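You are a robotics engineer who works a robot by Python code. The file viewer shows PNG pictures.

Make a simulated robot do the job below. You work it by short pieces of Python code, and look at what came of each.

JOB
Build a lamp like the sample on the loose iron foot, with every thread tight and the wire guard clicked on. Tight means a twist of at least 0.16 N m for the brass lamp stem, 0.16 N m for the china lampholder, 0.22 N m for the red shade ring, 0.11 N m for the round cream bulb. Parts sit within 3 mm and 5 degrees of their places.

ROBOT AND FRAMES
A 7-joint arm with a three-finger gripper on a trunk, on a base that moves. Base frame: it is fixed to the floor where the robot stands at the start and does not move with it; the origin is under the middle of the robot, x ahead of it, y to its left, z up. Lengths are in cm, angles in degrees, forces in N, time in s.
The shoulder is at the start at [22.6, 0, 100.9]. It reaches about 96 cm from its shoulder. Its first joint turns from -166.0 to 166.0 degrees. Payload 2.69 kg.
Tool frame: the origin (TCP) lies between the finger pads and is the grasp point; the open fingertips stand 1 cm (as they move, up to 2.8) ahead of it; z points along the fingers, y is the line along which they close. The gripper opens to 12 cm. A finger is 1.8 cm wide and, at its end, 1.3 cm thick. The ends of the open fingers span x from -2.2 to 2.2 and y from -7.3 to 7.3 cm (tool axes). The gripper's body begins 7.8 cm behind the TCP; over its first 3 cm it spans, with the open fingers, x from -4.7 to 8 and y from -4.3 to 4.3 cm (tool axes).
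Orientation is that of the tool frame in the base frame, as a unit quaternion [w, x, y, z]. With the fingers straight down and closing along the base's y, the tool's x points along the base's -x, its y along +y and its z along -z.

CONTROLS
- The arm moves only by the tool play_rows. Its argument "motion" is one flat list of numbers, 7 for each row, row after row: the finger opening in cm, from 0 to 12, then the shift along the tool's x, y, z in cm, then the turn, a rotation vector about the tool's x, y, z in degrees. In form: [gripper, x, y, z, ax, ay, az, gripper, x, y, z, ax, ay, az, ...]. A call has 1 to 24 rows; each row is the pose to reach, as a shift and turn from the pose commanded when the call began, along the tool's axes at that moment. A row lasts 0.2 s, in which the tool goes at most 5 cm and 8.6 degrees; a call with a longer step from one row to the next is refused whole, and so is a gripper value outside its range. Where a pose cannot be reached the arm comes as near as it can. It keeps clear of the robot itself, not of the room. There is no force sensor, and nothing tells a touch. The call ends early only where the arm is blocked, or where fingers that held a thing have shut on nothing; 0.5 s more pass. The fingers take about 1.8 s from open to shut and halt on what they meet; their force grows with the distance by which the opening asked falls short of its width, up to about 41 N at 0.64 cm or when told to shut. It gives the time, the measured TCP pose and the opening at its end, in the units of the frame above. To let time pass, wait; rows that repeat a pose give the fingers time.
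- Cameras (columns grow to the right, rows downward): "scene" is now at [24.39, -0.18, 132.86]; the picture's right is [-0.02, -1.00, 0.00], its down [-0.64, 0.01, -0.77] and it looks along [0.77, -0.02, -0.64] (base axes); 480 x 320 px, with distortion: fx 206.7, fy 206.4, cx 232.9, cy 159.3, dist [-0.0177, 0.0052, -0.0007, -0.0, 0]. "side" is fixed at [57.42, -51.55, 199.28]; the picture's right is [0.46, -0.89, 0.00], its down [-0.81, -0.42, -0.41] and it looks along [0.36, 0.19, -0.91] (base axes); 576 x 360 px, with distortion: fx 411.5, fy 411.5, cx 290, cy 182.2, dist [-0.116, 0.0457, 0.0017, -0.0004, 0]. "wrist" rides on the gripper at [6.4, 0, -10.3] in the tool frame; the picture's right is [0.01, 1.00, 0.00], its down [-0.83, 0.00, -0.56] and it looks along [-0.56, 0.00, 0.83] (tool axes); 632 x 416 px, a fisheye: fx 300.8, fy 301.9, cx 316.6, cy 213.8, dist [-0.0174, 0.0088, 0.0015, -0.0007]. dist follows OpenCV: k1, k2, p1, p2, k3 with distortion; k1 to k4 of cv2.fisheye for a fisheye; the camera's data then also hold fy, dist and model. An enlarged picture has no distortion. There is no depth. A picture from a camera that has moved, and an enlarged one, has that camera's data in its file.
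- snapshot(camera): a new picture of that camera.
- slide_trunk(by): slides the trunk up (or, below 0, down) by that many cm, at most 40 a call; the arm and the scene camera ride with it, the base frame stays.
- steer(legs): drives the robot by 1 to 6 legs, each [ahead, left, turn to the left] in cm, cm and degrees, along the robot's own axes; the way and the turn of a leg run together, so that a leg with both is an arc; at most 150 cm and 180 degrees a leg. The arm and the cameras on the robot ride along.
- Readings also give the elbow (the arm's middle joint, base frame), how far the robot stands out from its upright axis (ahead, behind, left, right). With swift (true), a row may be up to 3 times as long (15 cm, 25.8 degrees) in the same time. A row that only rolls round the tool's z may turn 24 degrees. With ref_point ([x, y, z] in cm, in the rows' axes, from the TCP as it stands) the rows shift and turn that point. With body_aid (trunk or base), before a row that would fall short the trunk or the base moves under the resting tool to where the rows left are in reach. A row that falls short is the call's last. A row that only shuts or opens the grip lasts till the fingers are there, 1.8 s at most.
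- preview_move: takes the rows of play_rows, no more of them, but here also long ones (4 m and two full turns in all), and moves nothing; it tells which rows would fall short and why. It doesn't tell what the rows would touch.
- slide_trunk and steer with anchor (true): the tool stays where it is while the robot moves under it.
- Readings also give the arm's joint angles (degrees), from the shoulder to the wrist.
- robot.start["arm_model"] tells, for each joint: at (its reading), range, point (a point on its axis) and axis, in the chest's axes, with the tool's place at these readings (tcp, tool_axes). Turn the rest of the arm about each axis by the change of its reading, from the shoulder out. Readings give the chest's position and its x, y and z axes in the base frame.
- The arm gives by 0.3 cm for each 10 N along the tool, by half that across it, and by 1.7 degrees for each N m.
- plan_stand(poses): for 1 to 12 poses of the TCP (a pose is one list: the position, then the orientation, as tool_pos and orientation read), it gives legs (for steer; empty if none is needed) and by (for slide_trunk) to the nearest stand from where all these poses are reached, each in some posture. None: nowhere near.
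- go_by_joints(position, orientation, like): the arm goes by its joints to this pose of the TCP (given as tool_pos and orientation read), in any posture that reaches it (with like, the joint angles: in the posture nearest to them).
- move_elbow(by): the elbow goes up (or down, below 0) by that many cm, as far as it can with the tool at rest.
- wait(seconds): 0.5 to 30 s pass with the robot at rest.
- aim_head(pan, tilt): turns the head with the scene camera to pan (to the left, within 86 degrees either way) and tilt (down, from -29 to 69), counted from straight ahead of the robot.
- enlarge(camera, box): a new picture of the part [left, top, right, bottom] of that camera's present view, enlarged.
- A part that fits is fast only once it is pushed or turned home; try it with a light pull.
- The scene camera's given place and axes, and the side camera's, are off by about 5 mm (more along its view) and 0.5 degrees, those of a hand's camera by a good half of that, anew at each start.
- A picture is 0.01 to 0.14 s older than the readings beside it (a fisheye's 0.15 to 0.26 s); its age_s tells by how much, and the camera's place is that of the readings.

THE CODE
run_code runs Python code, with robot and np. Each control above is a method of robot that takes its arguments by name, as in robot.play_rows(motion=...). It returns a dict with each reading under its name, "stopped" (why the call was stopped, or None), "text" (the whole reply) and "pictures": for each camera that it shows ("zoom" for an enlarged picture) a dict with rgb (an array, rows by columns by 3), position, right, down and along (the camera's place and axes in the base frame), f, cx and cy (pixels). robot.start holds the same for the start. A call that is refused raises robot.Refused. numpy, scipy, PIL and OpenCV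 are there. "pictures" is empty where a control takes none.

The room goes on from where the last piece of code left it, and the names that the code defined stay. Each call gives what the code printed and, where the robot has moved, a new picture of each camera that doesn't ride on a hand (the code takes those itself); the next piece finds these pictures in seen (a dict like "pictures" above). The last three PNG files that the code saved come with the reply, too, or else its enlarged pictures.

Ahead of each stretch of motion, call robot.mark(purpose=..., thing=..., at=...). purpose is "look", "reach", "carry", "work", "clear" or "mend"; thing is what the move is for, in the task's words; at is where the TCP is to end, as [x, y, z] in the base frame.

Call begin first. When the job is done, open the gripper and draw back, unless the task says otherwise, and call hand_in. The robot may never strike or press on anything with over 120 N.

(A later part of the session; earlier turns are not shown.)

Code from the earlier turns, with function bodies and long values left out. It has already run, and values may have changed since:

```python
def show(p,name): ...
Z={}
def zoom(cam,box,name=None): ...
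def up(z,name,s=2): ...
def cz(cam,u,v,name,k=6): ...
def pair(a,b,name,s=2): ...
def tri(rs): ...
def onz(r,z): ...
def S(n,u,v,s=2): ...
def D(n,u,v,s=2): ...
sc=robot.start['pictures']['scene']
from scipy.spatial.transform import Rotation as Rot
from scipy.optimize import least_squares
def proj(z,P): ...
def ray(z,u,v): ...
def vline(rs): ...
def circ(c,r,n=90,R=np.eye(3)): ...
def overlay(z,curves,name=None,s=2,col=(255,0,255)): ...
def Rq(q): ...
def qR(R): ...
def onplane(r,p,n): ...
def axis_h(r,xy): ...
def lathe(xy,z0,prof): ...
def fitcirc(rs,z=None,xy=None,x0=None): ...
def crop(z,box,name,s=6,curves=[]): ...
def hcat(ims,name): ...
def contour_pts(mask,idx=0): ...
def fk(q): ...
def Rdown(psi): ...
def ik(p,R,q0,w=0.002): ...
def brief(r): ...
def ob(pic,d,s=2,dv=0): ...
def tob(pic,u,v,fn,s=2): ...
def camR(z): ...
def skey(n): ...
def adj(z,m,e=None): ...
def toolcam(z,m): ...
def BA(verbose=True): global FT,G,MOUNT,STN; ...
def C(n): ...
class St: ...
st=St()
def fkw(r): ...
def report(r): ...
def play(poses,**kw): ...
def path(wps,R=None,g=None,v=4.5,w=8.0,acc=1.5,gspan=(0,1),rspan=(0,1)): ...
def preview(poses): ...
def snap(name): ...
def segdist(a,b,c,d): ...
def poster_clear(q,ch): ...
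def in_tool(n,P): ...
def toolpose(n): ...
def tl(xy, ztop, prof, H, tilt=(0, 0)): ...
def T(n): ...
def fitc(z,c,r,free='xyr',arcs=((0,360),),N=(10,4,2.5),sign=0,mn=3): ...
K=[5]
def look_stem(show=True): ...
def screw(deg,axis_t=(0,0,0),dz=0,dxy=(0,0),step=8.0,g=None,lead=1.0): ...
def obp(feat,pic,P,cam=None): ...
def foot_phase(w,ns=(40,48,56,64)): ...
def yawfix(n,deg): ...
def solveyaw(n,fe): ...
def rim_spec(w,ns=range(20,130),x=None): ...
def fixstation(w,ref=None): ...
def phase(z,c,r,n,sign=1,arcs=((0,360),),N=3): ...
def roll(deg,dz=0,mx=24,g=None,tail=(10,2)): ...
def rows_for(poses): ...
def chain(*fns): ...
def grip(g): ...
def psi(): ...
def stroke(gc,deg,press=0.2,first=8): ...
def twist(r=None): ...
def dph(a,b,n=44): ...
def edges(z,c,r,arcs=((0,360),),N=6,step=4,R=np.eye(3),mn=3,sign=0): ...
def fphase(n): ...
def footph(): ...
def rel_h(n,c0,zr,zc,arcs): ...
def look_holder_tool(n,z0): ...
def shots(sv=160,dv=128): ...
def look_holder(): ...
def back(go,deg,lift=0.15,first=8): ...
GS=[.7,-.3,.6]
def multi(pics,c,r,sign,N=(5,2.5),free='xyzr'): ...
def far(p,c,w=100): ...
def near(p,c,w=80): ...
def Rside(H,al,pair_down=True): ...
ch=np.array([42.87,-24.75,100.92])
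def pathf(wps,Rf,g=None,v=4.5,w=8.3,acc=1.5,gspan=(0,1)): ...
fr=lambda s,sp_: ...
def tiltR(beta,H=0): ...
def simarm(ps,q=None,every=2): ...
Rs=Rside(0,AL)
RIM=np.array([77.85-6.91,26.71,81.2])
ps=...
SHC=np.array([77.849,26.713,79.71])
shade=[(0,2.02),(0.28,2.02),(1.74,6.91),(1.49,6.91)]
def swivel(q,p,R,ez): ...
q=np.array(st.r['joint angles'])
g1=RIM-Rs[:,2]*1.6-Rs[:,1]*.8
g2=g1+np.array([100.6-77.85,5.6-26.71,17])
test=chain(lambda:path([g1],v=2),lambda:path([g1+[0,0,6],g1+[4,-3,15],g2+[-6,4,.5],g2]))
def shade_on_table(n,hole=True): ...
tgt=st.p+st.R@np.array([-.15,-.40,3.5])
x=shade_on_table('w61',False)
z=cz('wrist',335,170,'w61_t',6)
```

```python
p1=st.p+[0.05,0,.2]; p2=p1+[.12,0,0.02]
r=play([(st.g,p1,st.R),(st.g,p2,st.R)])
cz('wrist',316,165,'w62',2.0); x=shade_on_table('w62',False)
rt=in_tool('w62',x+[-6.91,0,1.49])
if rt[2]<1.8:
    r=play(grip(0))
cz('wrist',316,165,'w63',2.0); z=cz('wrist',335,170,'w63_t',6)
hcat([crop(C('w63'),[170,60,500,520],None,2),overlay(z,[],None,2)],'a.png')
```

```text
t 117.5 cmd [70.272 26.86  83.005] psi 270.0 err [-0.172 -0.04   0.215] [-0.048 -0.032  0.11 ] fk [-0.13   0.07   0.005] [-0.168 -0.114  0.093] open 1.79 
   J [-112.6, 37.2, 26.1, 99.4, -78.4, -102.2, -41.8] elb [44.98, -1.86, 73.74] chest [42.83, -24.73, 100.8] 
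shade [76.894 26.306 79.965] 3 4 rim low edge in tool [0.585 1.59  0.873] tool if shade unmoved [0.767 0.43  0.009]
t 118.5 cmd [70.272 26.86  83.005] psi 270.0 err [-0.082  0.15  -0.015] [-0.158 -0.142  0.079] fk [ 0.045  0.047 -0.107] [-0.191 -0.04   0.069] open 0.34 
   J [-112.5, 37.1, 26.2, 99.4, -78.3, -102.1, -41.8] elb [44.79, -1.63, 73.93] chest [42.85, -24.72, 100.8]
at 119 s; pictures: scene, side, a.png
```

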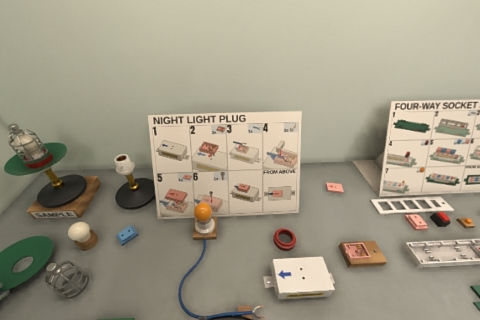

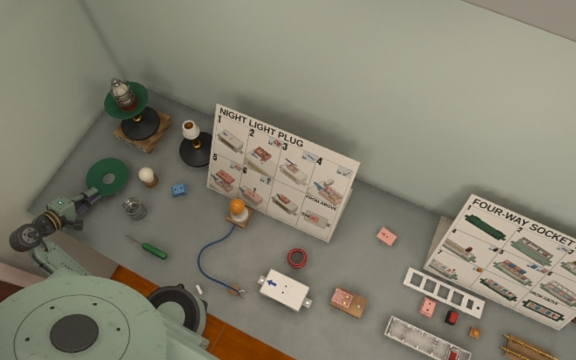

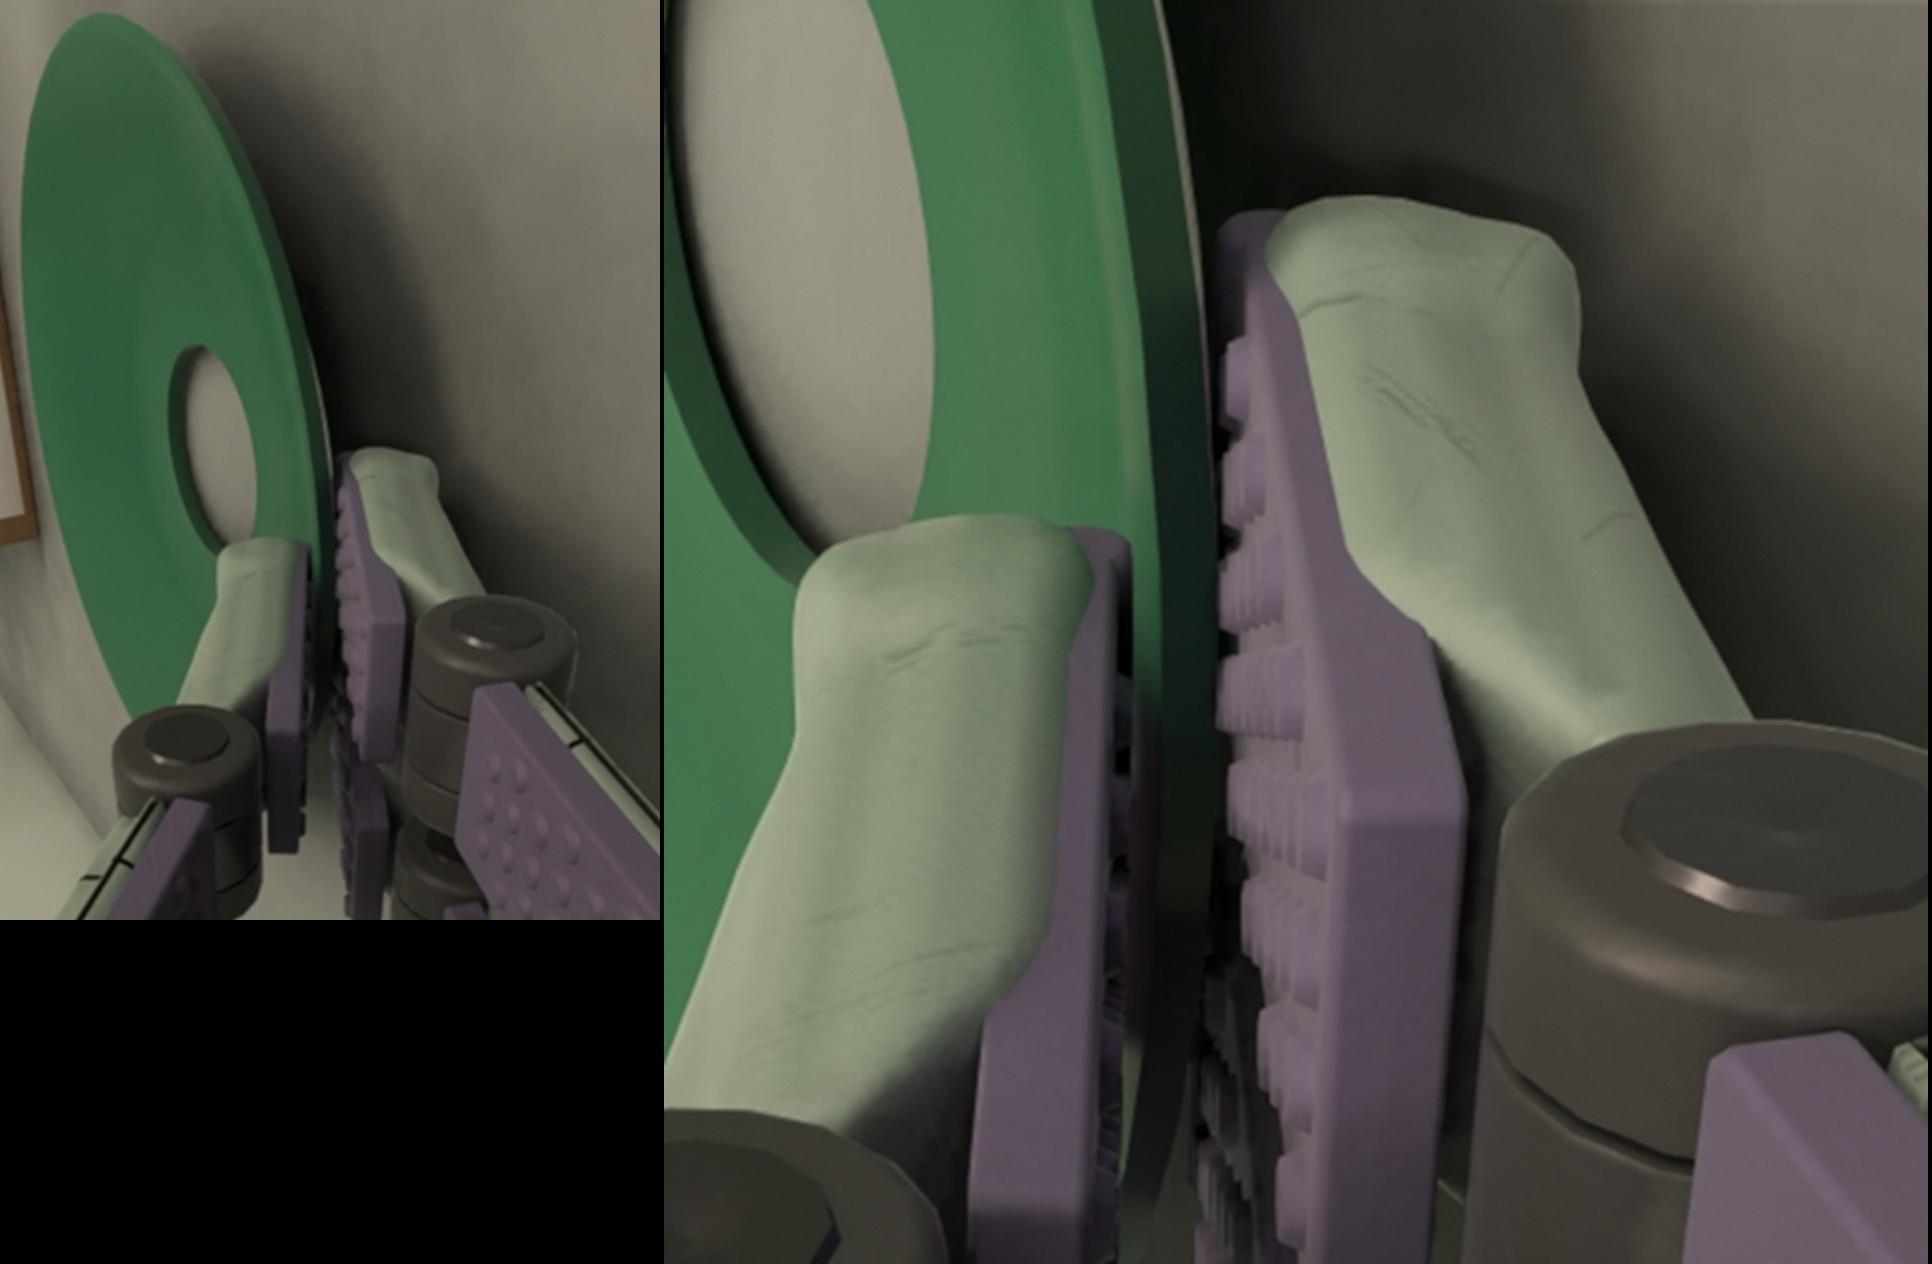

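```python
def nR(a,b): return Rs.T@Rot.from_rotvec(np.radians([a,b,0])).as_matrix()   # shade axes in the tool frame; a roll, b pitch (far side down)
SP=dict(x=np.r_[np.array([0,.17,1.75])-nR(0,4)@np.array([-6.91,0,1.49]),0,4])
def shade_hand(n,first=(14,7,4,2.5)):
    z=T(n); x=SP['x'].copy(); o=z['position']
    items=[(1.743,6.907,[(-75,55)],GS),(0.0,2.007,[(-50,60)],[-.7,.3,-.6]),(0.275,2.033,[(165,270)],[-.7,.3,-.6]),(1.743,6.907,[(195,235)],-1)]
    for N in first:
        R=nR(*x[3:]); D_=[(h,r_,np.array([ray(z,*e)[1] for e in edges(z,x[:3]+R[:,2]*h,r_,arcs,N if i<3 else min(N,3),R=R,sign=sg,step=3)]).reshape(-1,3)) for i,(h,r_,arcs,sg) in enumerate(items) if i<3 or N<5]
        def f(x):
            R=nR(*x[3:]); oo=R.T@(o-x[:3]); return np.concatenate([np.linalg.norm((oo+(Dv@R)*((h-oo[2])/(Dv@R)[:,2])[:,None])[:,:2],axis=1)-r_ for h,r_,Dv in D_])
        s=least_squares(f,x,loss='soft_l1',f_scale=.05); s=least_squares(f,s.x,loss='cauchy',f_scale=.03); x=s.x
    SP['x']=x; R=nR(*x[3:]); print('shade in tool',x,(np.abs(s.fun)<.05).sum(),[len(d[2]) for d in D_],'rim',x[:3]+R@np.array([-6.91,0,1.49]))
    return [circ(x[:3]+R[:,2]*h,r_,R=R) for h,r_ in shade]
cv=shade_hand('w63'); hcat([crop(T('w63'),[160,50,420,480],None,3,cv),crop(T('w62'),[160,50,420,480],None,3)],'a.png')
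```

```text
shade in tool [ 0.247 -1.622  7.517 -0.412  2.611] 81 [44, 35, 8, 13] rim [0.235 0.471 0.765]
at 119 s; pictures: a.png
```

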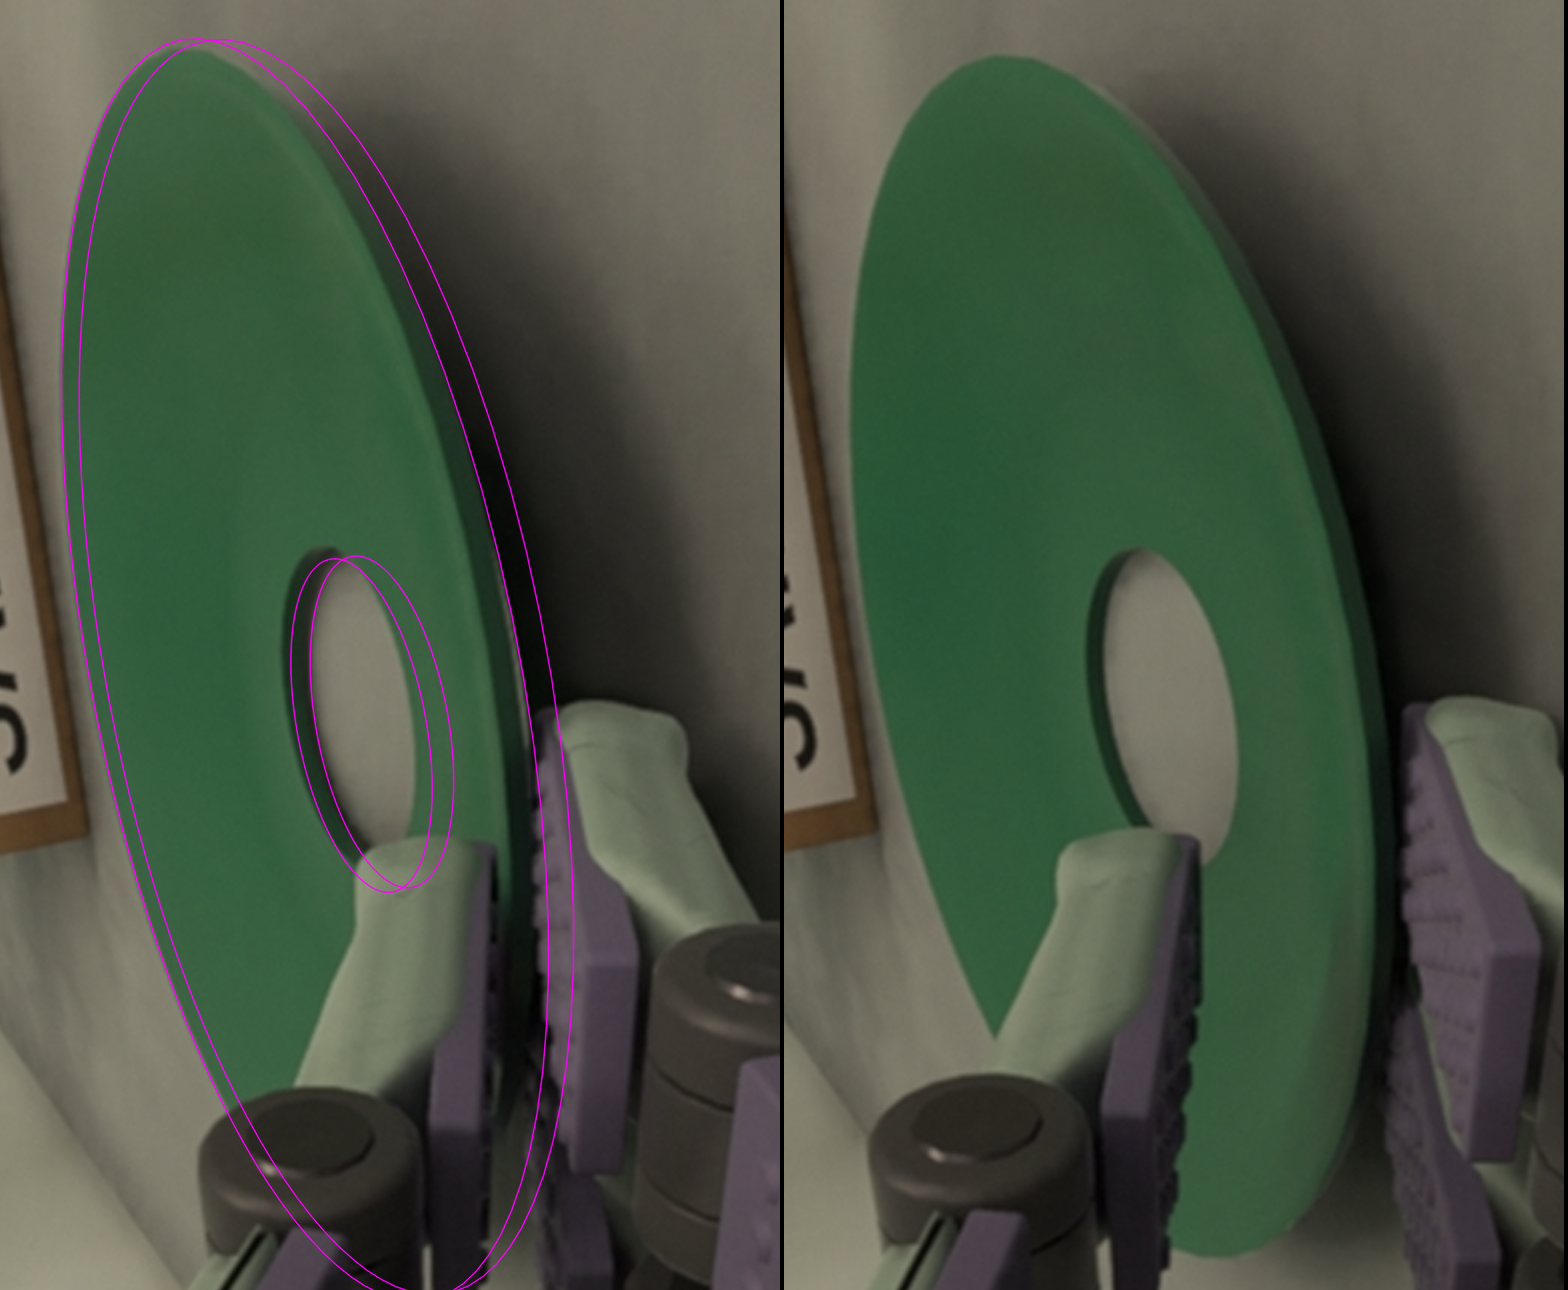

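```python
def seed(n,rimp,holep,off,s):
    z=T(n);o=z['position']; D_=[(h,r_,np.array([ray(z,off[0]+u/s-.33,off[1]+v/s-.33)[1] for u,v in pp])) for h,r_,pp in [(1.743,6.907,rimp),(.275,2.033,holep)]]
    def f(x):
        R=nR(*x[3:]); oo=R.T@(o-x[:3]); return np.concatenate([np.linalg.norm((oo+(Dv@R)*((h-oo[2])/(Dv@R)[:,2])[:,None])[:,:2],axis=1)-r_ for h,r_,Dv in D_])
    s=least_squares(f,SP['x']); print(s.x,s.fun); SP['x']=s.x
seed('w63',[(190,48),(97,150),(65,400),(92,650),(170,900),(260,1100),(472,560),(507,800)],[(325,547),(280,660),(300,770),(415,770),(385,625)],(160,50),3)
GS=[1,-1,0]
def shade_hand(n,first=(4,2.5)):
    z=T(n); x=SP['x'].copy(); o=z['position']
    items=[(1.743,6.907,[(-100,55)],GS),(0.0,2.007,[(-40,60)],-1),(0.275,2.033,[(165,270)],[-1,1,0]),(1.743,6.907,[(195,230)],[0,-1,0])]
    for N in first:
        R=nR(*x[3:]); D_=[(h,r_,np.array([ray(z,*e)[1] for e in edges(z,x[:3]+R[:,2]*h,r_,arcs,N if i<3 else min(N,3),R=R,sign=sg,step=3)]).reshape(-1,3)) for i,(h,r_,arcs,sg) in enumerate(items)]
        def f(x):
            R=nR(*x[3:]); oo=R.T@(o-x[:3]); return np.concatenate([np.linalg.norm((oo+(Dv@R)*((h-oo[2])/(Dv@R)[:,2])[:,None])[:,:2],axis=1)-r_ for h,r_,Dv in D_])
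        s=least_squares(f,x,loss='soft_l1',f_scale=.05); s=least_squares(f,s.x,loss='cauchy',f_scale=.03); x=s.x
    SP['x']=x; R=nR(*x[3:]); print('shade in tool',x,(np.abs(s.fun)<.05).sum(),[len(d[2]) for d in D_],'rim',x[:3]+R@np.array([-6.91,0,1.49]))
    return [circ(x[:3]+R[:,2]*h,r_,R=R) for h,r_ in shade]
cv=shade_hand('w63'); crop(T('w63'),[160,50,420,480],'a.png',3,cv);
```

```text
[ 0.04  -1.946  9.497 -2.132  1.937] [ 0.279 -0.042 -0.095  0.102 -0.355  0.07   0.154  0.015 -0.1    0.124  0.386  0.052 -0.098]
shade in tool [ 0.026 -1.925  9.424 -2.337  1.813] 57 [22, 16, 35, 6] rim [-0.039  0.263  2.702]
at 119 s; pictures: a.png
```

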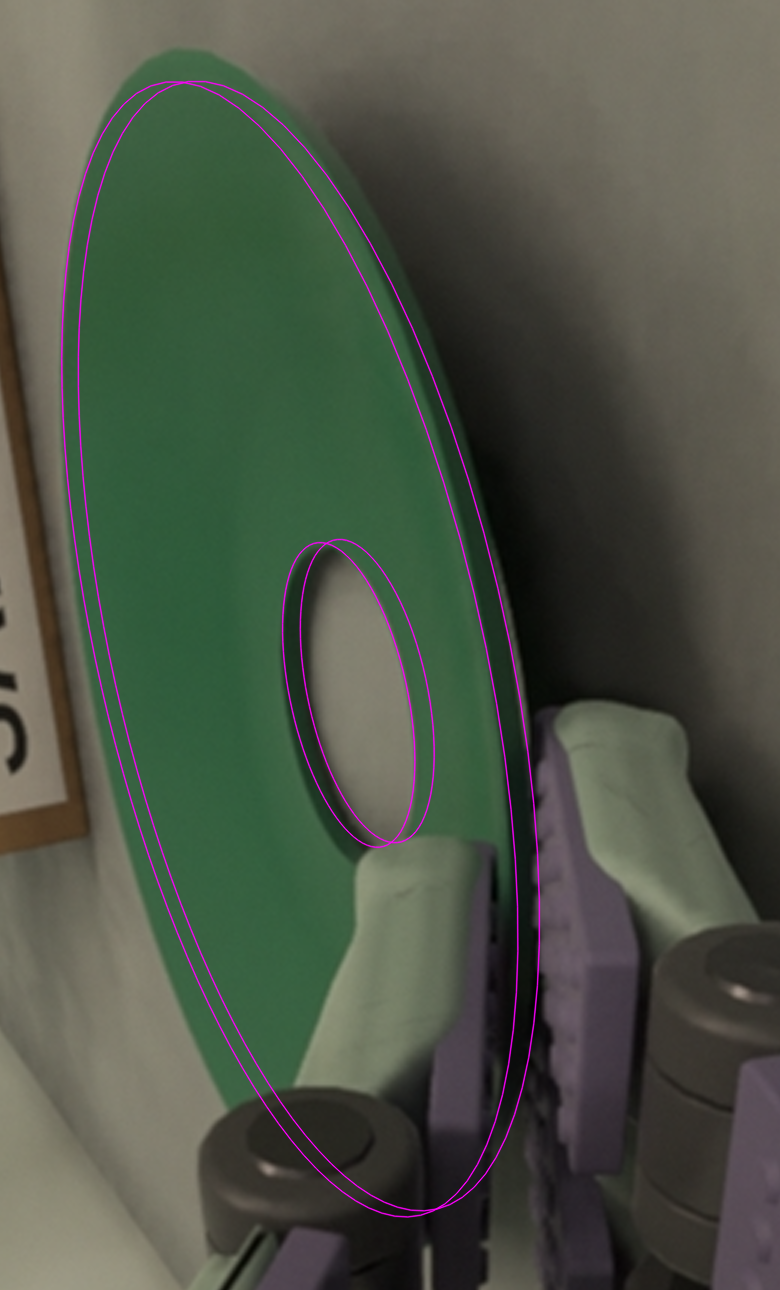

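```python
from scipy.spatial import cKDTree
def pdist_curve(E,cv):
    i=cKDTree(cv[:-1]).query(E)[1]; t=cv[(i+1)]-cv[i-1-(i==0)]; t/=np.linalg.norm(t,axis=1)[:,None]; d=E-cv[i]; return d[:,0]*t[:,1]-d[:,1]*t[:,0]
def shade_hand(n,first=(14,8,4,2.5)):
    z=T(n); x=SP['x'].copy()
    items=[(1.743,6.907,[(-95,55)],[1,-1,0]),(0.0,2.007,[(-40,60)],-1),(0.275,2.033,[(165,270)],[-1,1,0]),(1.743,6.907,[(195,230)],[0,-1,0])]
    for N in first:
        R=nR(*x[3:]); D_=[(h,r_,edges(z,x[:3]+R[:,2]*h,r_,arcs,N,R=R,sign=sg,step=3)) for i,(h,r_,arcs,sg) in enumerate(items) if i<3 or N<5]
        def f(x):
            R=nR(*x[3:]); return np.concatenate([pdist_curve(E,proj(z,circ(x[:3]+R[:,2]*h,r_,n=721,R=R))) for h,r_,E in D_ if len(E)])
        s=least_squares(f,x,loss='soft_l1',f_scale=.7); x=s.x
    SP['x']=x; R=nR(*x[3:]); print('shade in tool',x,(np.abs(s.fun)<.7).sum(),[len(d[2]) for d in D_],'rim',x[:3]+R@np.array([-6.91,0,1.49]))
    return [circ(x[:3]+R[:,2]*h,r_,R=R) for h,r_ in shade]
SP=dict(x=np.r_[np.array([0,.17,1.75])-nR(0,4)@np.array([-6.91,0,1.49]),0,4])
cv=shade_hand('w63'); crop(T('w63'),[160,50,420,480],'a.png',3,cv);
```

```text
shade in tool [ 0.2   -1.85   8.257 -0.11   2.967] 91 [50, 0, 35, 12] rim [0.197 0.2   1.493]
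at 119 s; pictures: a.png
```

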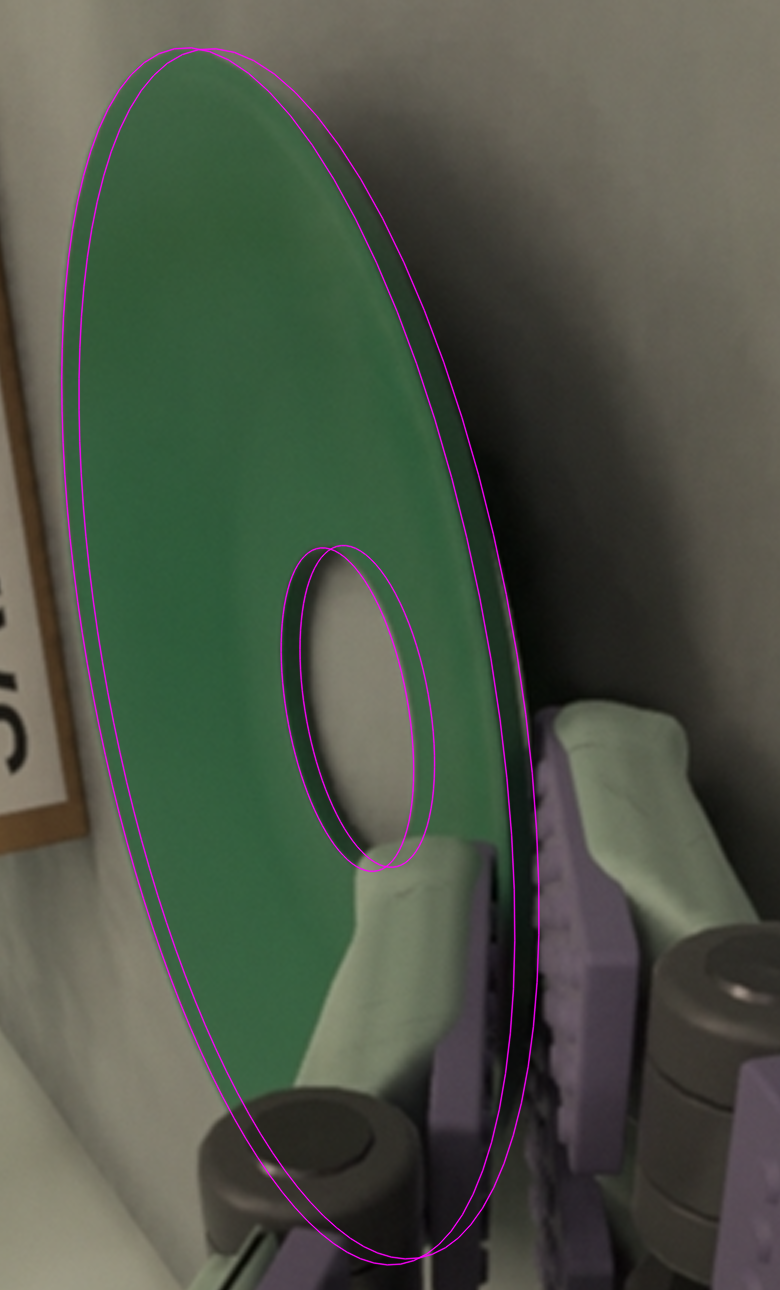

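```python
robot.mark(purpose='carry',thing='green shade',at=[92.4,5.6,94.5])
r=play(path([st.p+[0,0,4]],v=2,acc=.7))
cz('wrist',316,165,'w64',2.0); cv=shade_hand('w64'); crop(T('w64'),[160,50,420,480],'a.png',2,cv);
```

```text
t 119.8 cmd [70.272 26.86  87.005] psi 270.0 err [-0.052 -0.02   0.025] [ 0.062 -0.063  0.22 ] fk [ 0.005  0.004 -0.13 ] [-0.014 -0.07   0.077] open 0.34 
   J [-111.2, 40.9, 24.3, 100.1, -80.4, -103.5, -46.2] elb [45.07, -0.05, 75.77] chest [42.85, -24.72, 100.8] 
shade in tool [ 0.201 -1.861  8.27  -0.17   2.916] 127 [50, 34, 35, 12] rim [0.196 0.196 1.507]
at 120 s; pictures: scene, side, a.png
```

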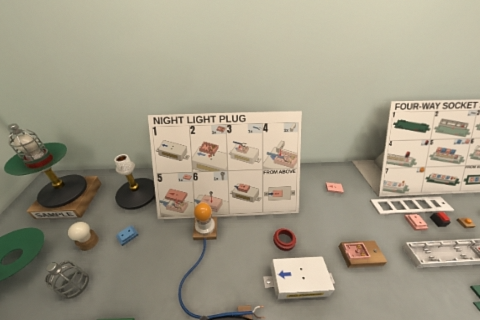

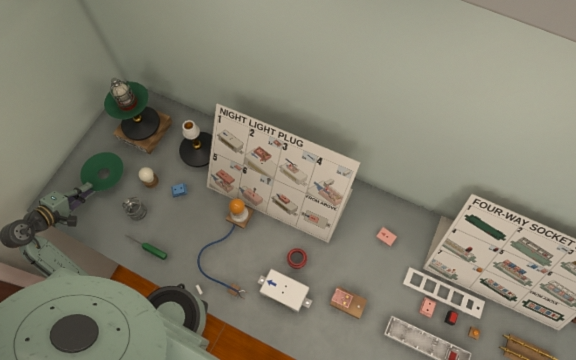

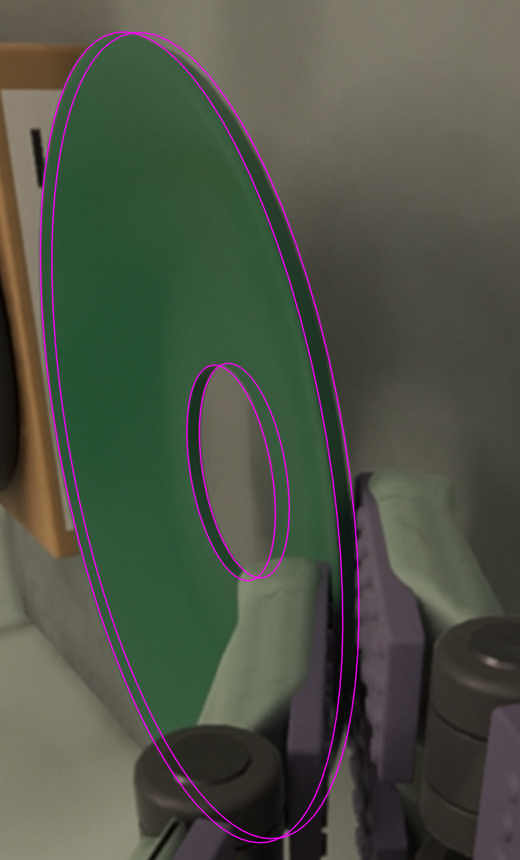

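```python
RL=nR(*SP['x'][3:]).T
def tcp_for(c,R=None): R=RL if R is None else R; return np.array(c,float)-R@SP['x'][:3]
def withq(q,p,R,i,val):
    def f(x):
        pp,RR,P=fk(x); return np.r_[pp+ch-p,30*Rot.from_matrix(RR@R.T).as_rotvec(),x[i]-val]
    return least_squares(f,q).x
def table_clear(q):
    P=fk(np.array(q))[2]+ch; A=np.vstack([P[i]+np.linspace(0,1,30)[:,None]*(P[i+1]-P[i]) for i in (1,2,3,4)])
    return np.hypot(np.maximum(57-A[:,0],0),np.maximum(A[:,2]-79.7,0)+np.maximum(76-A[:,2],0)).min()
q=np.array(st.r['joint angles'])
for c in [(79,25,93),(82,18,96.5),(86,10,97),(93,6.3,97),(100.6,5.6,96.2),(100.6,5.6,92)]:
    print(c,tcp_for(c))
    for v in (-105,-95,-85,-70):
        qq=withq(q,tcp_for(c),RL,5,v); print('    ',qq.round(0),(fk(qq)[2][3]+ch).round(0),round(table_clear(qq),1))
    q=qq
```

```text
(79, 25, 93) [70.868 25.193 95.394]
     [-108.   47.   19.  103.  -85. -105.  -56.] [45.  3. 79.] 10.9
     [-120.   52.   35.  103.  -93.  -95.  -56.] [40.  2. 81.] 15.0
     [-129.   58.   48.  103. -101.  -85.  -55.] [35.  2. 84.] 18.2
     [-139.   72.   65.  103. -115.  -70.  -50.] [29.  1. 91.] 21.1
(82, 18, 96.5) [73.868 18.193 98.894]
     [-106.   46.   20.  116.  -87. -105.  -69.] [46.  3. 78.] 10.1
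     [-118.   51.   34.  116.  -93.  -95.  -69.] [41.  2. 80.] 14.4
     [-128.   57.   46.  116. -100.  -85.  -68.] [35.  2. 83.] 17.8
     [-138.   70.   60.  116. -110.  -70.  -64.] [29.  0. 90.] 20.8
(86, 10, 97) [77.868 10.193 99.394]
     [-102.   43.   20.  130.  -85. -105.  -82.] [49.  2. 77.] 7.3
     [-114.   47.   34.  130.  -89.  -95.  -82.] [43.  2. 79.] 12.4
     [-124.   54.   45.  130.  -94.  -85.  -82.] [38.  2. 82.] 16.3
     [-135.   65.   57.  130. -101.  -70.  -80.] [31.  1. 88.] 20.1
(93, 6.3, 97) [84.868  6.493 99.394]
     [ -89.   42.   20.  134.  -74. -105.  -88.] [55.  2. 76.] 1.1
     [-102.   46.   34.  134.  -78.  -95.  -90.] [49.  3. 78.] 6.5
     [-112.   53.   45.  134.  -83.  -85.  -92.] [44.  4. 81.] 11.6
     [-123.   65.   57.  134.  -89.  -70.  -93.] [37.  5. 87.] 18.8
(100.6, 5.6, 96.2) [92.468  5.793 98.594]
     [ -73.   41.   16.  129.  -60. -105.  -85.] [62. -0. 76.] 0.0
     [-88.  45.  32. 129. -66. -95. -90.] [56.  3. 78.] 0.1
     [-99.  52.  44. 129. -71. -85. -94.] [51.  5. 81.] 5.5
     [-110.   64.   58.  129.  -77.  -70.  -99.] [44.  7. 87.] 13.6
(100.6, 5.6, 92) [92.468  5.793 94.394]
     [ -68.   33.   11.  131.  -55. -105.  -78.] [62. -4. 73.] 0.0
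     [-87.  37.  32. 131. -62. -95. -84.] [56. -1. 74.] 0.0
     [-100.   44.   47.  131.  -67.  -85.  -89.] [51.  2. 77.] 3.0
     [-112.   57.   62.  131.  -73.  -70.  -95.] [44.  5. 83.] 10.3
at 120 s; pictures: none, as the robot has not moved
```

```python
ps=path([tcp_for((79,25,92.5)),tcp_for((81.5,18,96.3)),tcp_for((85,12,97))],R=RL,v=4,acc=1.3)
r=play(ps); print(table_clear(r['joint angles']))
```

```text
t 122.0 cmd [76.868 12.193 99.394] psi 270.0 err [-0.028  0.047  0.116] [-0.1    0.111  0.215] fk [ 0.039 -0.    -0.079] [-0.002  0.049  0.14 ] open 0.34 
   J [-109.4, 45.7, 26.9, 127.1, -88.0, -100.0, -79.1] elb [44.96, 2.36, 77.74] chest [42.85, -24.72, 100.77] 
10.724897073409375
at 122 s; pictures: scene, side
```

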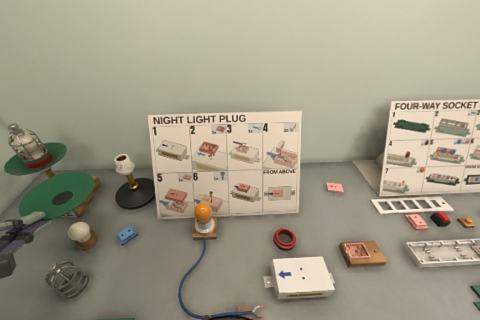

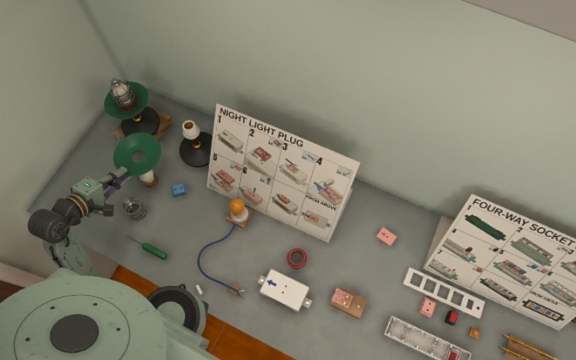

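```python
r=robot.move_elbow(by=20); st.r=r; report(r); print(r['text'][:200]); print(table_clear(r['joint angles']))
```

```text
t 122.6 cmd [76.868 12.193 99.394] psi 270.0 err [-0.028 -0.013  0.056] [-0.1    0.111  0.215] fk [-0.045  0.01  -0.088] [-0.106  0.038  0.161] open 0.34 
   J [-112.3, 46.8, 30.0, 127.1, -89.2, -97.8, -79.1] elb [43.55, 2.02, 78.56] chest [42.84, -24.72, 100.8] 
time_s: 122.6
tool_pos: [76.84, 12.18, 99.45]
orientation: [0.359, -0.608, 0.612, -0.357]
opening: 0.34
joint angles: [-112.3, 46.8, 30.0, 127.1, -89.2, -97.8, -79.1]
elbow: [43.55, 2.02, 78.56]
out o
11.814251066530666
at 123 s; pictures: scene, side
```

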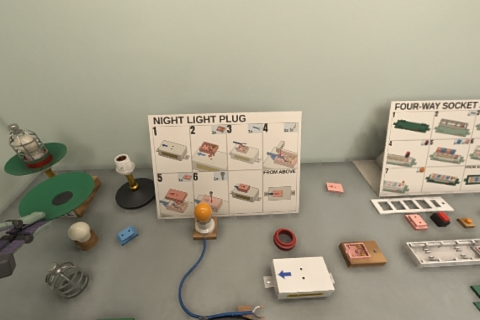

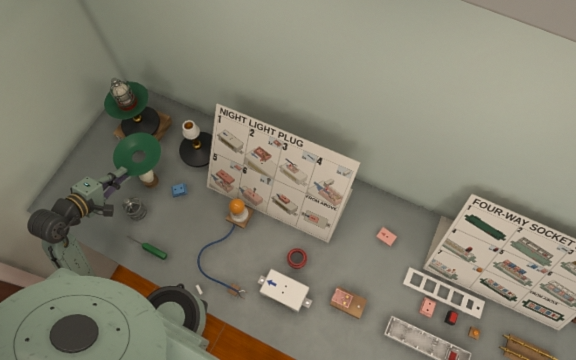

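```python
print(r['text'])
ps=path([tcp_for((93,6.5,97)),tcp_for((100.6,5.6,96.2))],v=2.5,acc=1); simarm(ps,None,1);
```

```text
time_s: 122.6
tool_pos: [76.84, 12.18, 99.45]
orientation: [0.359, -0.608, 0.612, -0.357]
opening: 0.34
joint angles: [-112.3, 46.8, 30.0, 127.1, -89.2, -97.8, -79.1]
elbow: [43.55, 2.02, 78.56]
out of reach, approached as far as the arm can: row 1
trunk travel left (down, up): [-58.6, 2.7]
robot x, y, heading: [30.12, -24.72, 0.1]
stands out: [49.6, 30.6, 41.6, 30.6]
chest position: [42.84, -24.72, 100.8]
chest axes: [[1.0, 0.0, 0.0], [0.0, 1.0, 0.0], [0.0, 0.0, 1.0]]
head pan, tilt: [-1.2, 39.7]
0 [77.5 11.5 99.4] q [-112.   47.   30.  128.  -88.  -97.  -80.] e 0.00 elb [44.  2. 78.] wr [ 57.  11. 111.]
1 [79.  10.1 99.4] q [-111.   46.   32.  130.  -87.  -97.  -83.] e 0.00 elb [45.  2. 78.] wr [ 58.  10. 111.]
2 [80.9  8.5 99.4] q [-109.   47.   33.  132.  -85.  -95.  -86.] e 0.00 elb [46.  3. 78.] wr [ 60.   8. 111.]
3 [83.   7.3 99.4] q [-106.   47.   35.  134.  -82.  -94.  -89.] e 0.00 elb [47.  3. 78.] wr [ 62.   7. 111.]
4 [85.4  6.6 99.4] q [-104.   48.   36.  133.  -79.  -93.  -91.] e 0.00 elb [48.  4. 79.] wr [ 65.   7. 111.]
5 [87.9  6.2 99.2] q [-101.   49.   38.  133.  -75.  -91.  -92.] e 0.00 elb [50.  4. 79.] wr [ 67.   6. 111.]
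6 [90.3  5.9 98.9] q [-98.  49.  40. 131. -72. -89. -93.] e 0.00 elb [51.  4. 79.] wr [ 70.   6. 110.]
7 [91.9  5.8 98.7] q [-97.  50.  41. 130. -70. -88. -93.] e 0.00 elb [52.  4. 80.] wr [ 71.   6. 110.]
8 [92.5  5.8 98.6] q [-96.  50.  41. 129. -70. -88. -93.] e 0.00 elb [52.  5. 80.] wr [ 72.   6. 110.]
at 123 s; pictures: none, as the robot has not moved
```

```python
r=play(path([tcp_for((89,8.3,97)),tcp_for((93.5,6.4,97))],v=3,acc=1.2)); print(table_clear(r['joint angles']))
ps=path([tcp_for((100.6,5.6,96.3))],v=2.5,acc=1); qq=simarm(ps,None,3); print(table_clear(qq))
cz('wrist',316,165,'w65',2.0); cv=shade_hand('w65'); overlay(T('w65'),cv,'a.png',2);
```

```text
t 124.1 cmd [85.368  6.593 99.394] psi 270.0 err [ 0.032 -0.013  0.086] [-0.059 -0.07   0.227] fk [-0.02   0.018 -0.027] [-0.006  0.032  0.224] open 0.34 
   J [-103.7, 48.0, 36.3, 133.4, -78.8, -92.6, -90.4] elb [47.95, 3.54, 79.13] chest [42.85, -24.72, 100.84] 
7.33076144065072
0 [86.3  6.5 99.3] q [-103.   48.   37.  133.  -77.  -92.  -91.] e 0.00 elb [49.  4. 79.] wr [ 66.   6. 111.]
3 [91.9  5.9 98.7] q [-97.  50.  41. 130. -70. -88. -93.] e 0.00 elb [52.  5. 80.] wr [ 71.   6. 110.]
4 [92.5  5.8 98.7] q [-96.  50.  41. 129. -70. -88. -93.] e 0.00 elb [52.  5. 80.] wr [ 72.   6. 110.]
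3.9534696217488214
shade in tool [ 0.193 -1.88   8.244 -0.201  2.684] 129 [50, 34, 35, 12] rim [0.187 0.204 1.489]
at 124 s; pictures: scene, side, a.png
```

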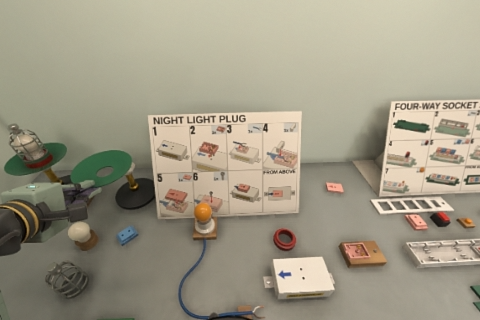

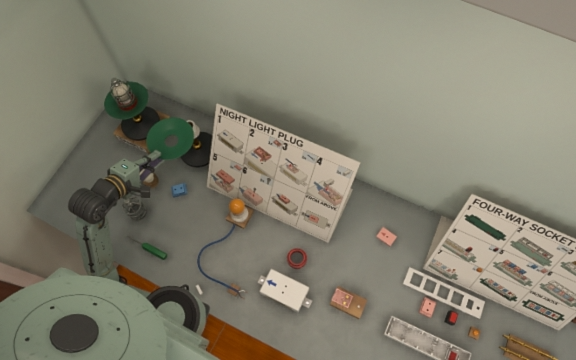

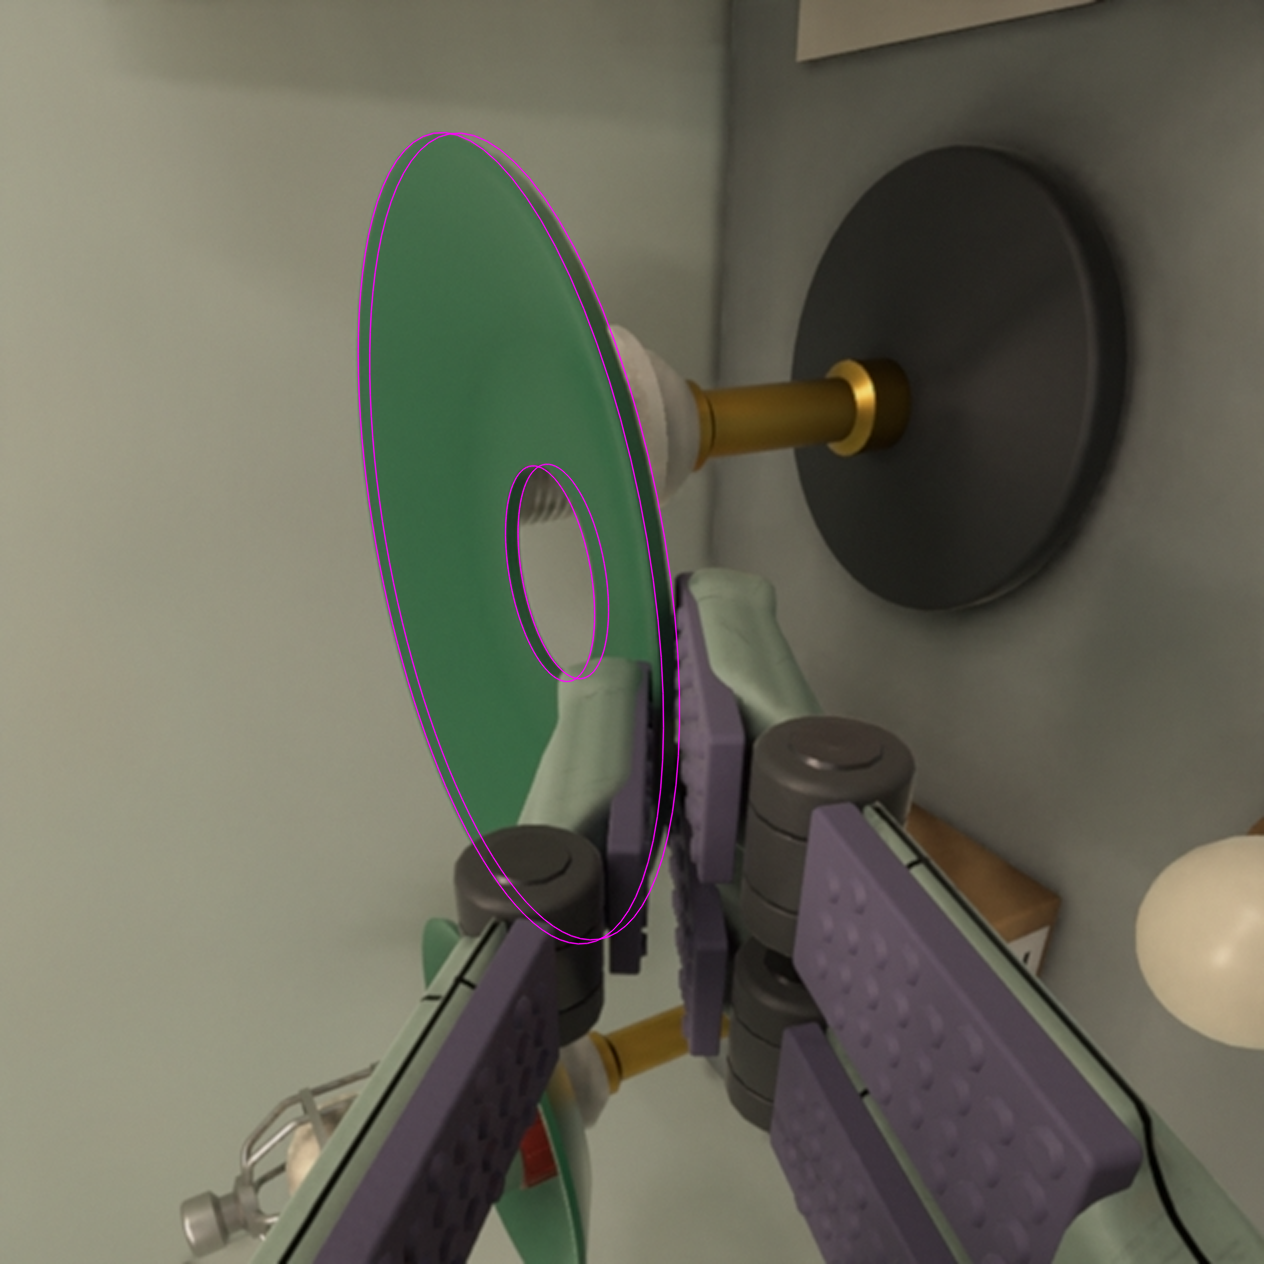

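```python
r=robot.move_elbow(by=12); st.r=r; report(r); print(table_clear(r['joint angles']))
RL=nR(*SP['x'][3:]).T
ps=chain(lambda:path([tcp_for((100.6,5.6,96.1))],R=RL,v=2.5,acc=1),lambda:path([tcp_for((100.6,5.6,92))],v=1.5)); qq=simarm(ps,None,3); print(table_clear(qq))
```

```text
t 125.0 cmd [85.368  6.593 99.394] psi 270.0 err [ 0.022 -0.023  0.096] [-0.17  -0.041  0.116] fk [-0.036  0.049 -0.08 ] [-0.09   0.084  0.091] open 0.34 
   J [-116.7, 57.9, 50.4, 133.3, -84.9, -78.5, -92.5] elb [41.13, 4.8, 83.79] chest [42.83, -24.72, 100.81] 
14.509567417338362
0 [86.3  6.5 99.3] q [-116.   58.   51.  133.  -83.  -78.  -93.] e 0.00 elb [42.  5. 84.] wr [ 66.   6. 111.]
3 [91.9  5.8 98.6] q [-108.   60.   54.  130.  -76.  -75.  -97.] e 0.00 elb [46.  7. 85.] wr [ 71.   6. 110.]
6 [92.5  5.8 96.2] q [-109.   57.   57.  130.  -73.  -74.  -96.] e 0.00 elb [45.  6. 83.] wr [ 72.   6. 108.]
8 [92.5  5.8 94.4] q [-110.   55.   60.  131.  -72.  -73.  -94.] e 0.00 elb [45.  5. 82.] wr [ 72.   6. 106.]
8.940834816180939
at 125 s; pictures: scene, side
```

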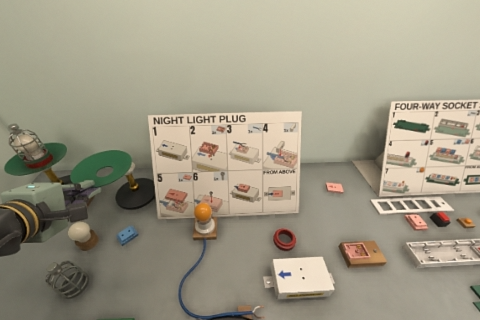

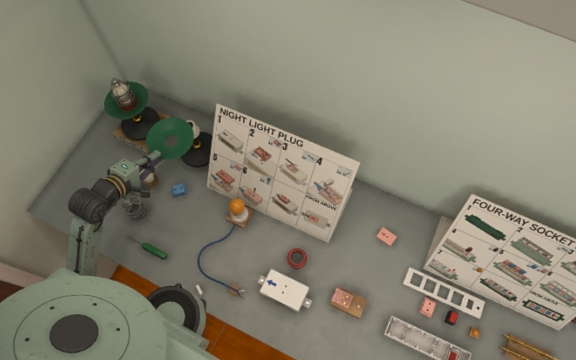

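```python
r=play(path([tcp_for((98.5,5.7,96.7)),tcp_for((100.6,5.61,95.95))],R=RL,v=2.5,acc=.8)); print(table_clear(r['joint angles']))
def look_shade(fit=True):
    K[0]+=1;k=K[0]; w,s,d='w%d_a'%k,'s%d'%k,'d%d'%k
    cz('wrist',316,165,w,2.0);cz('scene',124,162,s,5);cz('side',190,135,d,6)
    cv=shade_hand(w,(5,2.5)); tp,R=toolpose(w); c=tp+R@SP['x'][:3]; print('wrist: shade',c)
    print('  collar',fitc(C(w),[100.61,5.615,83.96],1.3,'xy',arcs=[(120,280)],sign=-1,N=(5,2.5)))
    for n in (s,d):
        try: print(n,'rim',fitc(C(n),c+[0,0,1.743],6.907,'xy',arcs=far(n,c,100),sign=GS,N=(6,3)),'hole',fitc(C(n),c+[0,0,.275],2.033,'xy',arcs=near(n,c,85),sign=[-1,1,0],N=(4,2)))
        except Exception as e: print(e)
    try:
        m=multi([(n,far(n,c,100)) for n in (s,d)],c+[0,0,1.743],6.907,GS,free='xyz'); print('both',m[0]-[0,0,1.743,0],m[1:])
    except Exception as e: print(e)
    hcat([crop(C(s),[150,80,330,230],None,4),crop(C(d),[200,70,380,230],None,4),crop(T(w),[160,50,500,480],None,1,cv)],'a.png'); return c
K[0]=70; c=look_shade()
for n in ['s52','d52','s50','d50']:
    if n in Z: print(n,fitc(C(n),[100.6,5.61,95.36],1.425,'xy',arcs=[(170,300)],sign=1,N=(3,2)))
print(fitc(C('d71'),[100.6,5.61,95.36],1.425,'xy',arcs=[(170,300)],sign=1,N=(3,2)))
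```

```text
t 126.6 cmd [92.492  5.794 98.348] psi 270.0 err [ 0.018  0.076 -0.058] [0.354 0.126 0.188] fk [ 0.045  0.038 -0.185] [0.122 0.165 0.134] open 0.34 
   J [-107.4, 60.0, 54.7, 129.4, -75.5, -74.5, -97.0] elb [46.11, 6.8, 84.55] chest [42.85, -24.72, 100.78] 
11.026257581734432
shade in tool [ 0.195 -1.903  8.288 -0.136  2.594] 128 [50, 34, 35, 12] rim [0.191 0.192 1.536]
wrist: shade [100.775   5.602  95.887]
  collar (array([100.952,   5.69 ,  83.96 ,   1.3  ]), 40, 40)
s71 rim (array([100.352,   5.549,  97.63 ,   6.907]), 41, 50) hole (array([100.339,   5.498,  96.162,   2.033]), 43, 43)
d71 rim (array([100.473,   5.563,  97.63 ,   6.907]), 34, 34) hole (array([100.823,   5.562,  96.162,   2.033]), 12, 19)
both [100.537   5.645  95.768   6.907] (np.float64(0.011203720878227408), 84)
s50 (array([100.566,   5.666,  95.36 ,   1.425]), 33, 33)
d50 (array([100.628,   5.657,  95.36 ,   1.425]), 33, 33)
(array([100.622,   5.653,  95.36 ,   1.425]), 33, 33)
at 127 s; pictures: scene, side, a.png
```

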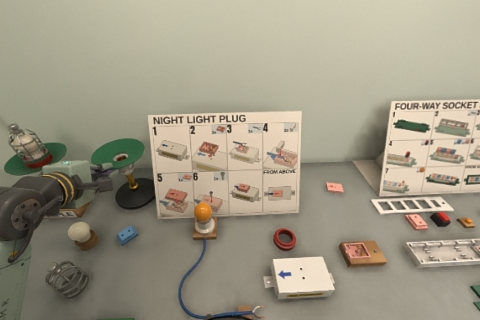

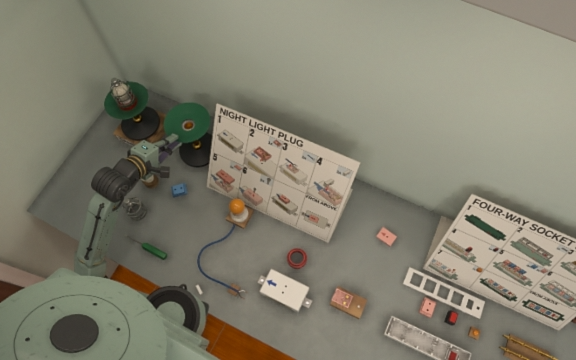

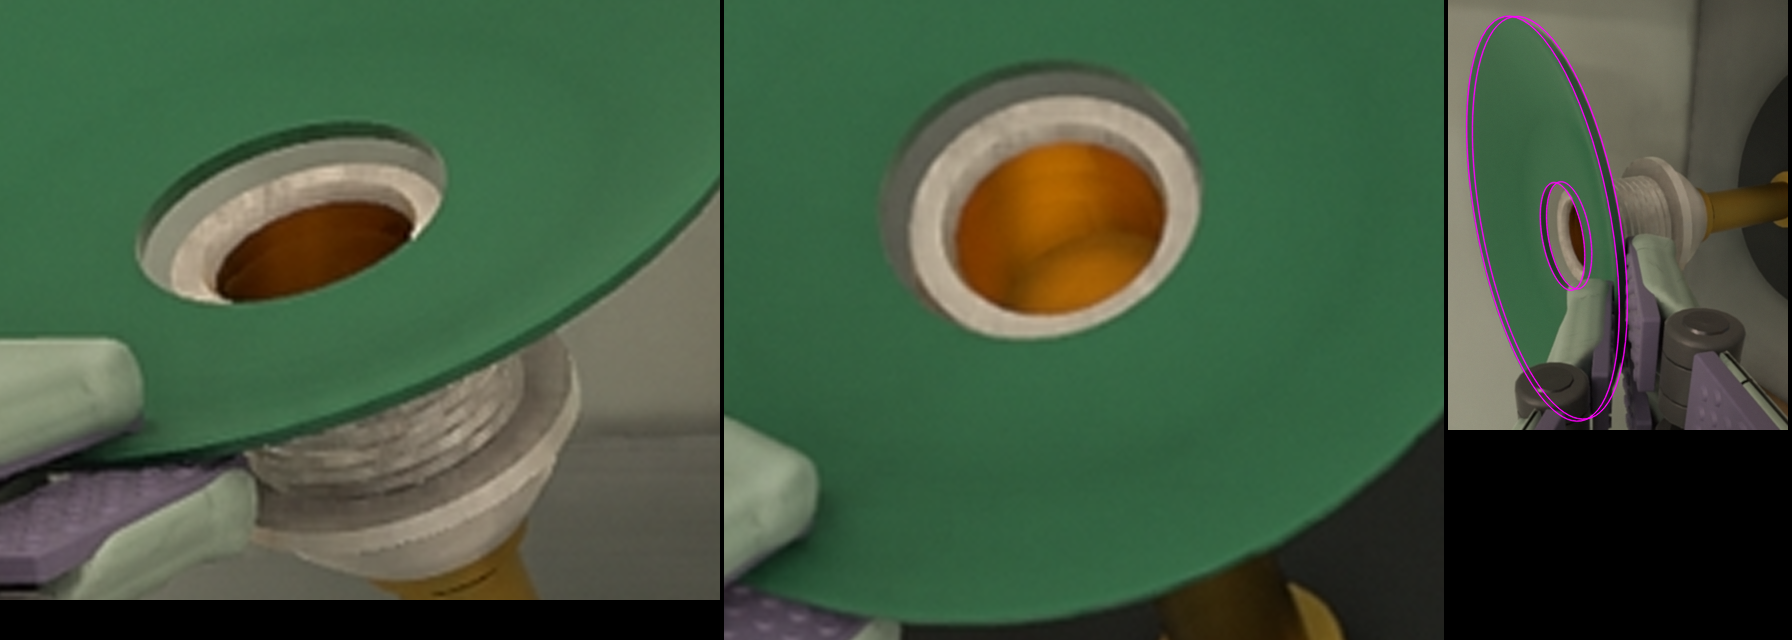

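```python
r=play(path([st.p+[.07,.025,-.3],st.p+[.075,.03,-1.3]],v=.6,acc=.3)); c=look_shade()
```

```text
t 127.7 cmd [92.567  5.824 97.048] psi 270.0 err [0.003 0.146 0.042] [0.243 0.015 0.159] fk [-0.008  0.15  -0.133] [ 0.186 -0.003  0.091] open 0.34 
   J [-108.1, 58.1, 56.0, 129.8, -74.1, -74.2, -95.9] elb [46.04, 6.33, 83.44] chest [42.85, -24.72, 100.78] 
shade in tool [ 0.195 -1.91   8.311 -0.116  2.55 ] 96 [50, 7, 35, 12] rim [0.192 0.189 1.562]
wrist: shade [100.822   5.678  94.563]
  collar (array([100.775,   5.696,  83.96 ,   1.3  ]), 40, 40)
s72 rim (array([100.514,   5.596,  96.306,   6.907]), 40, 50) hole (array([100.464,   5.525,  94.838,   2.033]), 43, 43)
d72 rim (array([100.573,   5.609,  96.306,   6.907]), 42, 42) hole (array([100.547,   5.567,  94.838,   2.033]), 43, 43)
both [100.607   5.646  94.5     6.907] (np.float64(0.010409012569785325), 93)
at 128 s; pictures: scene, side, a.png
```

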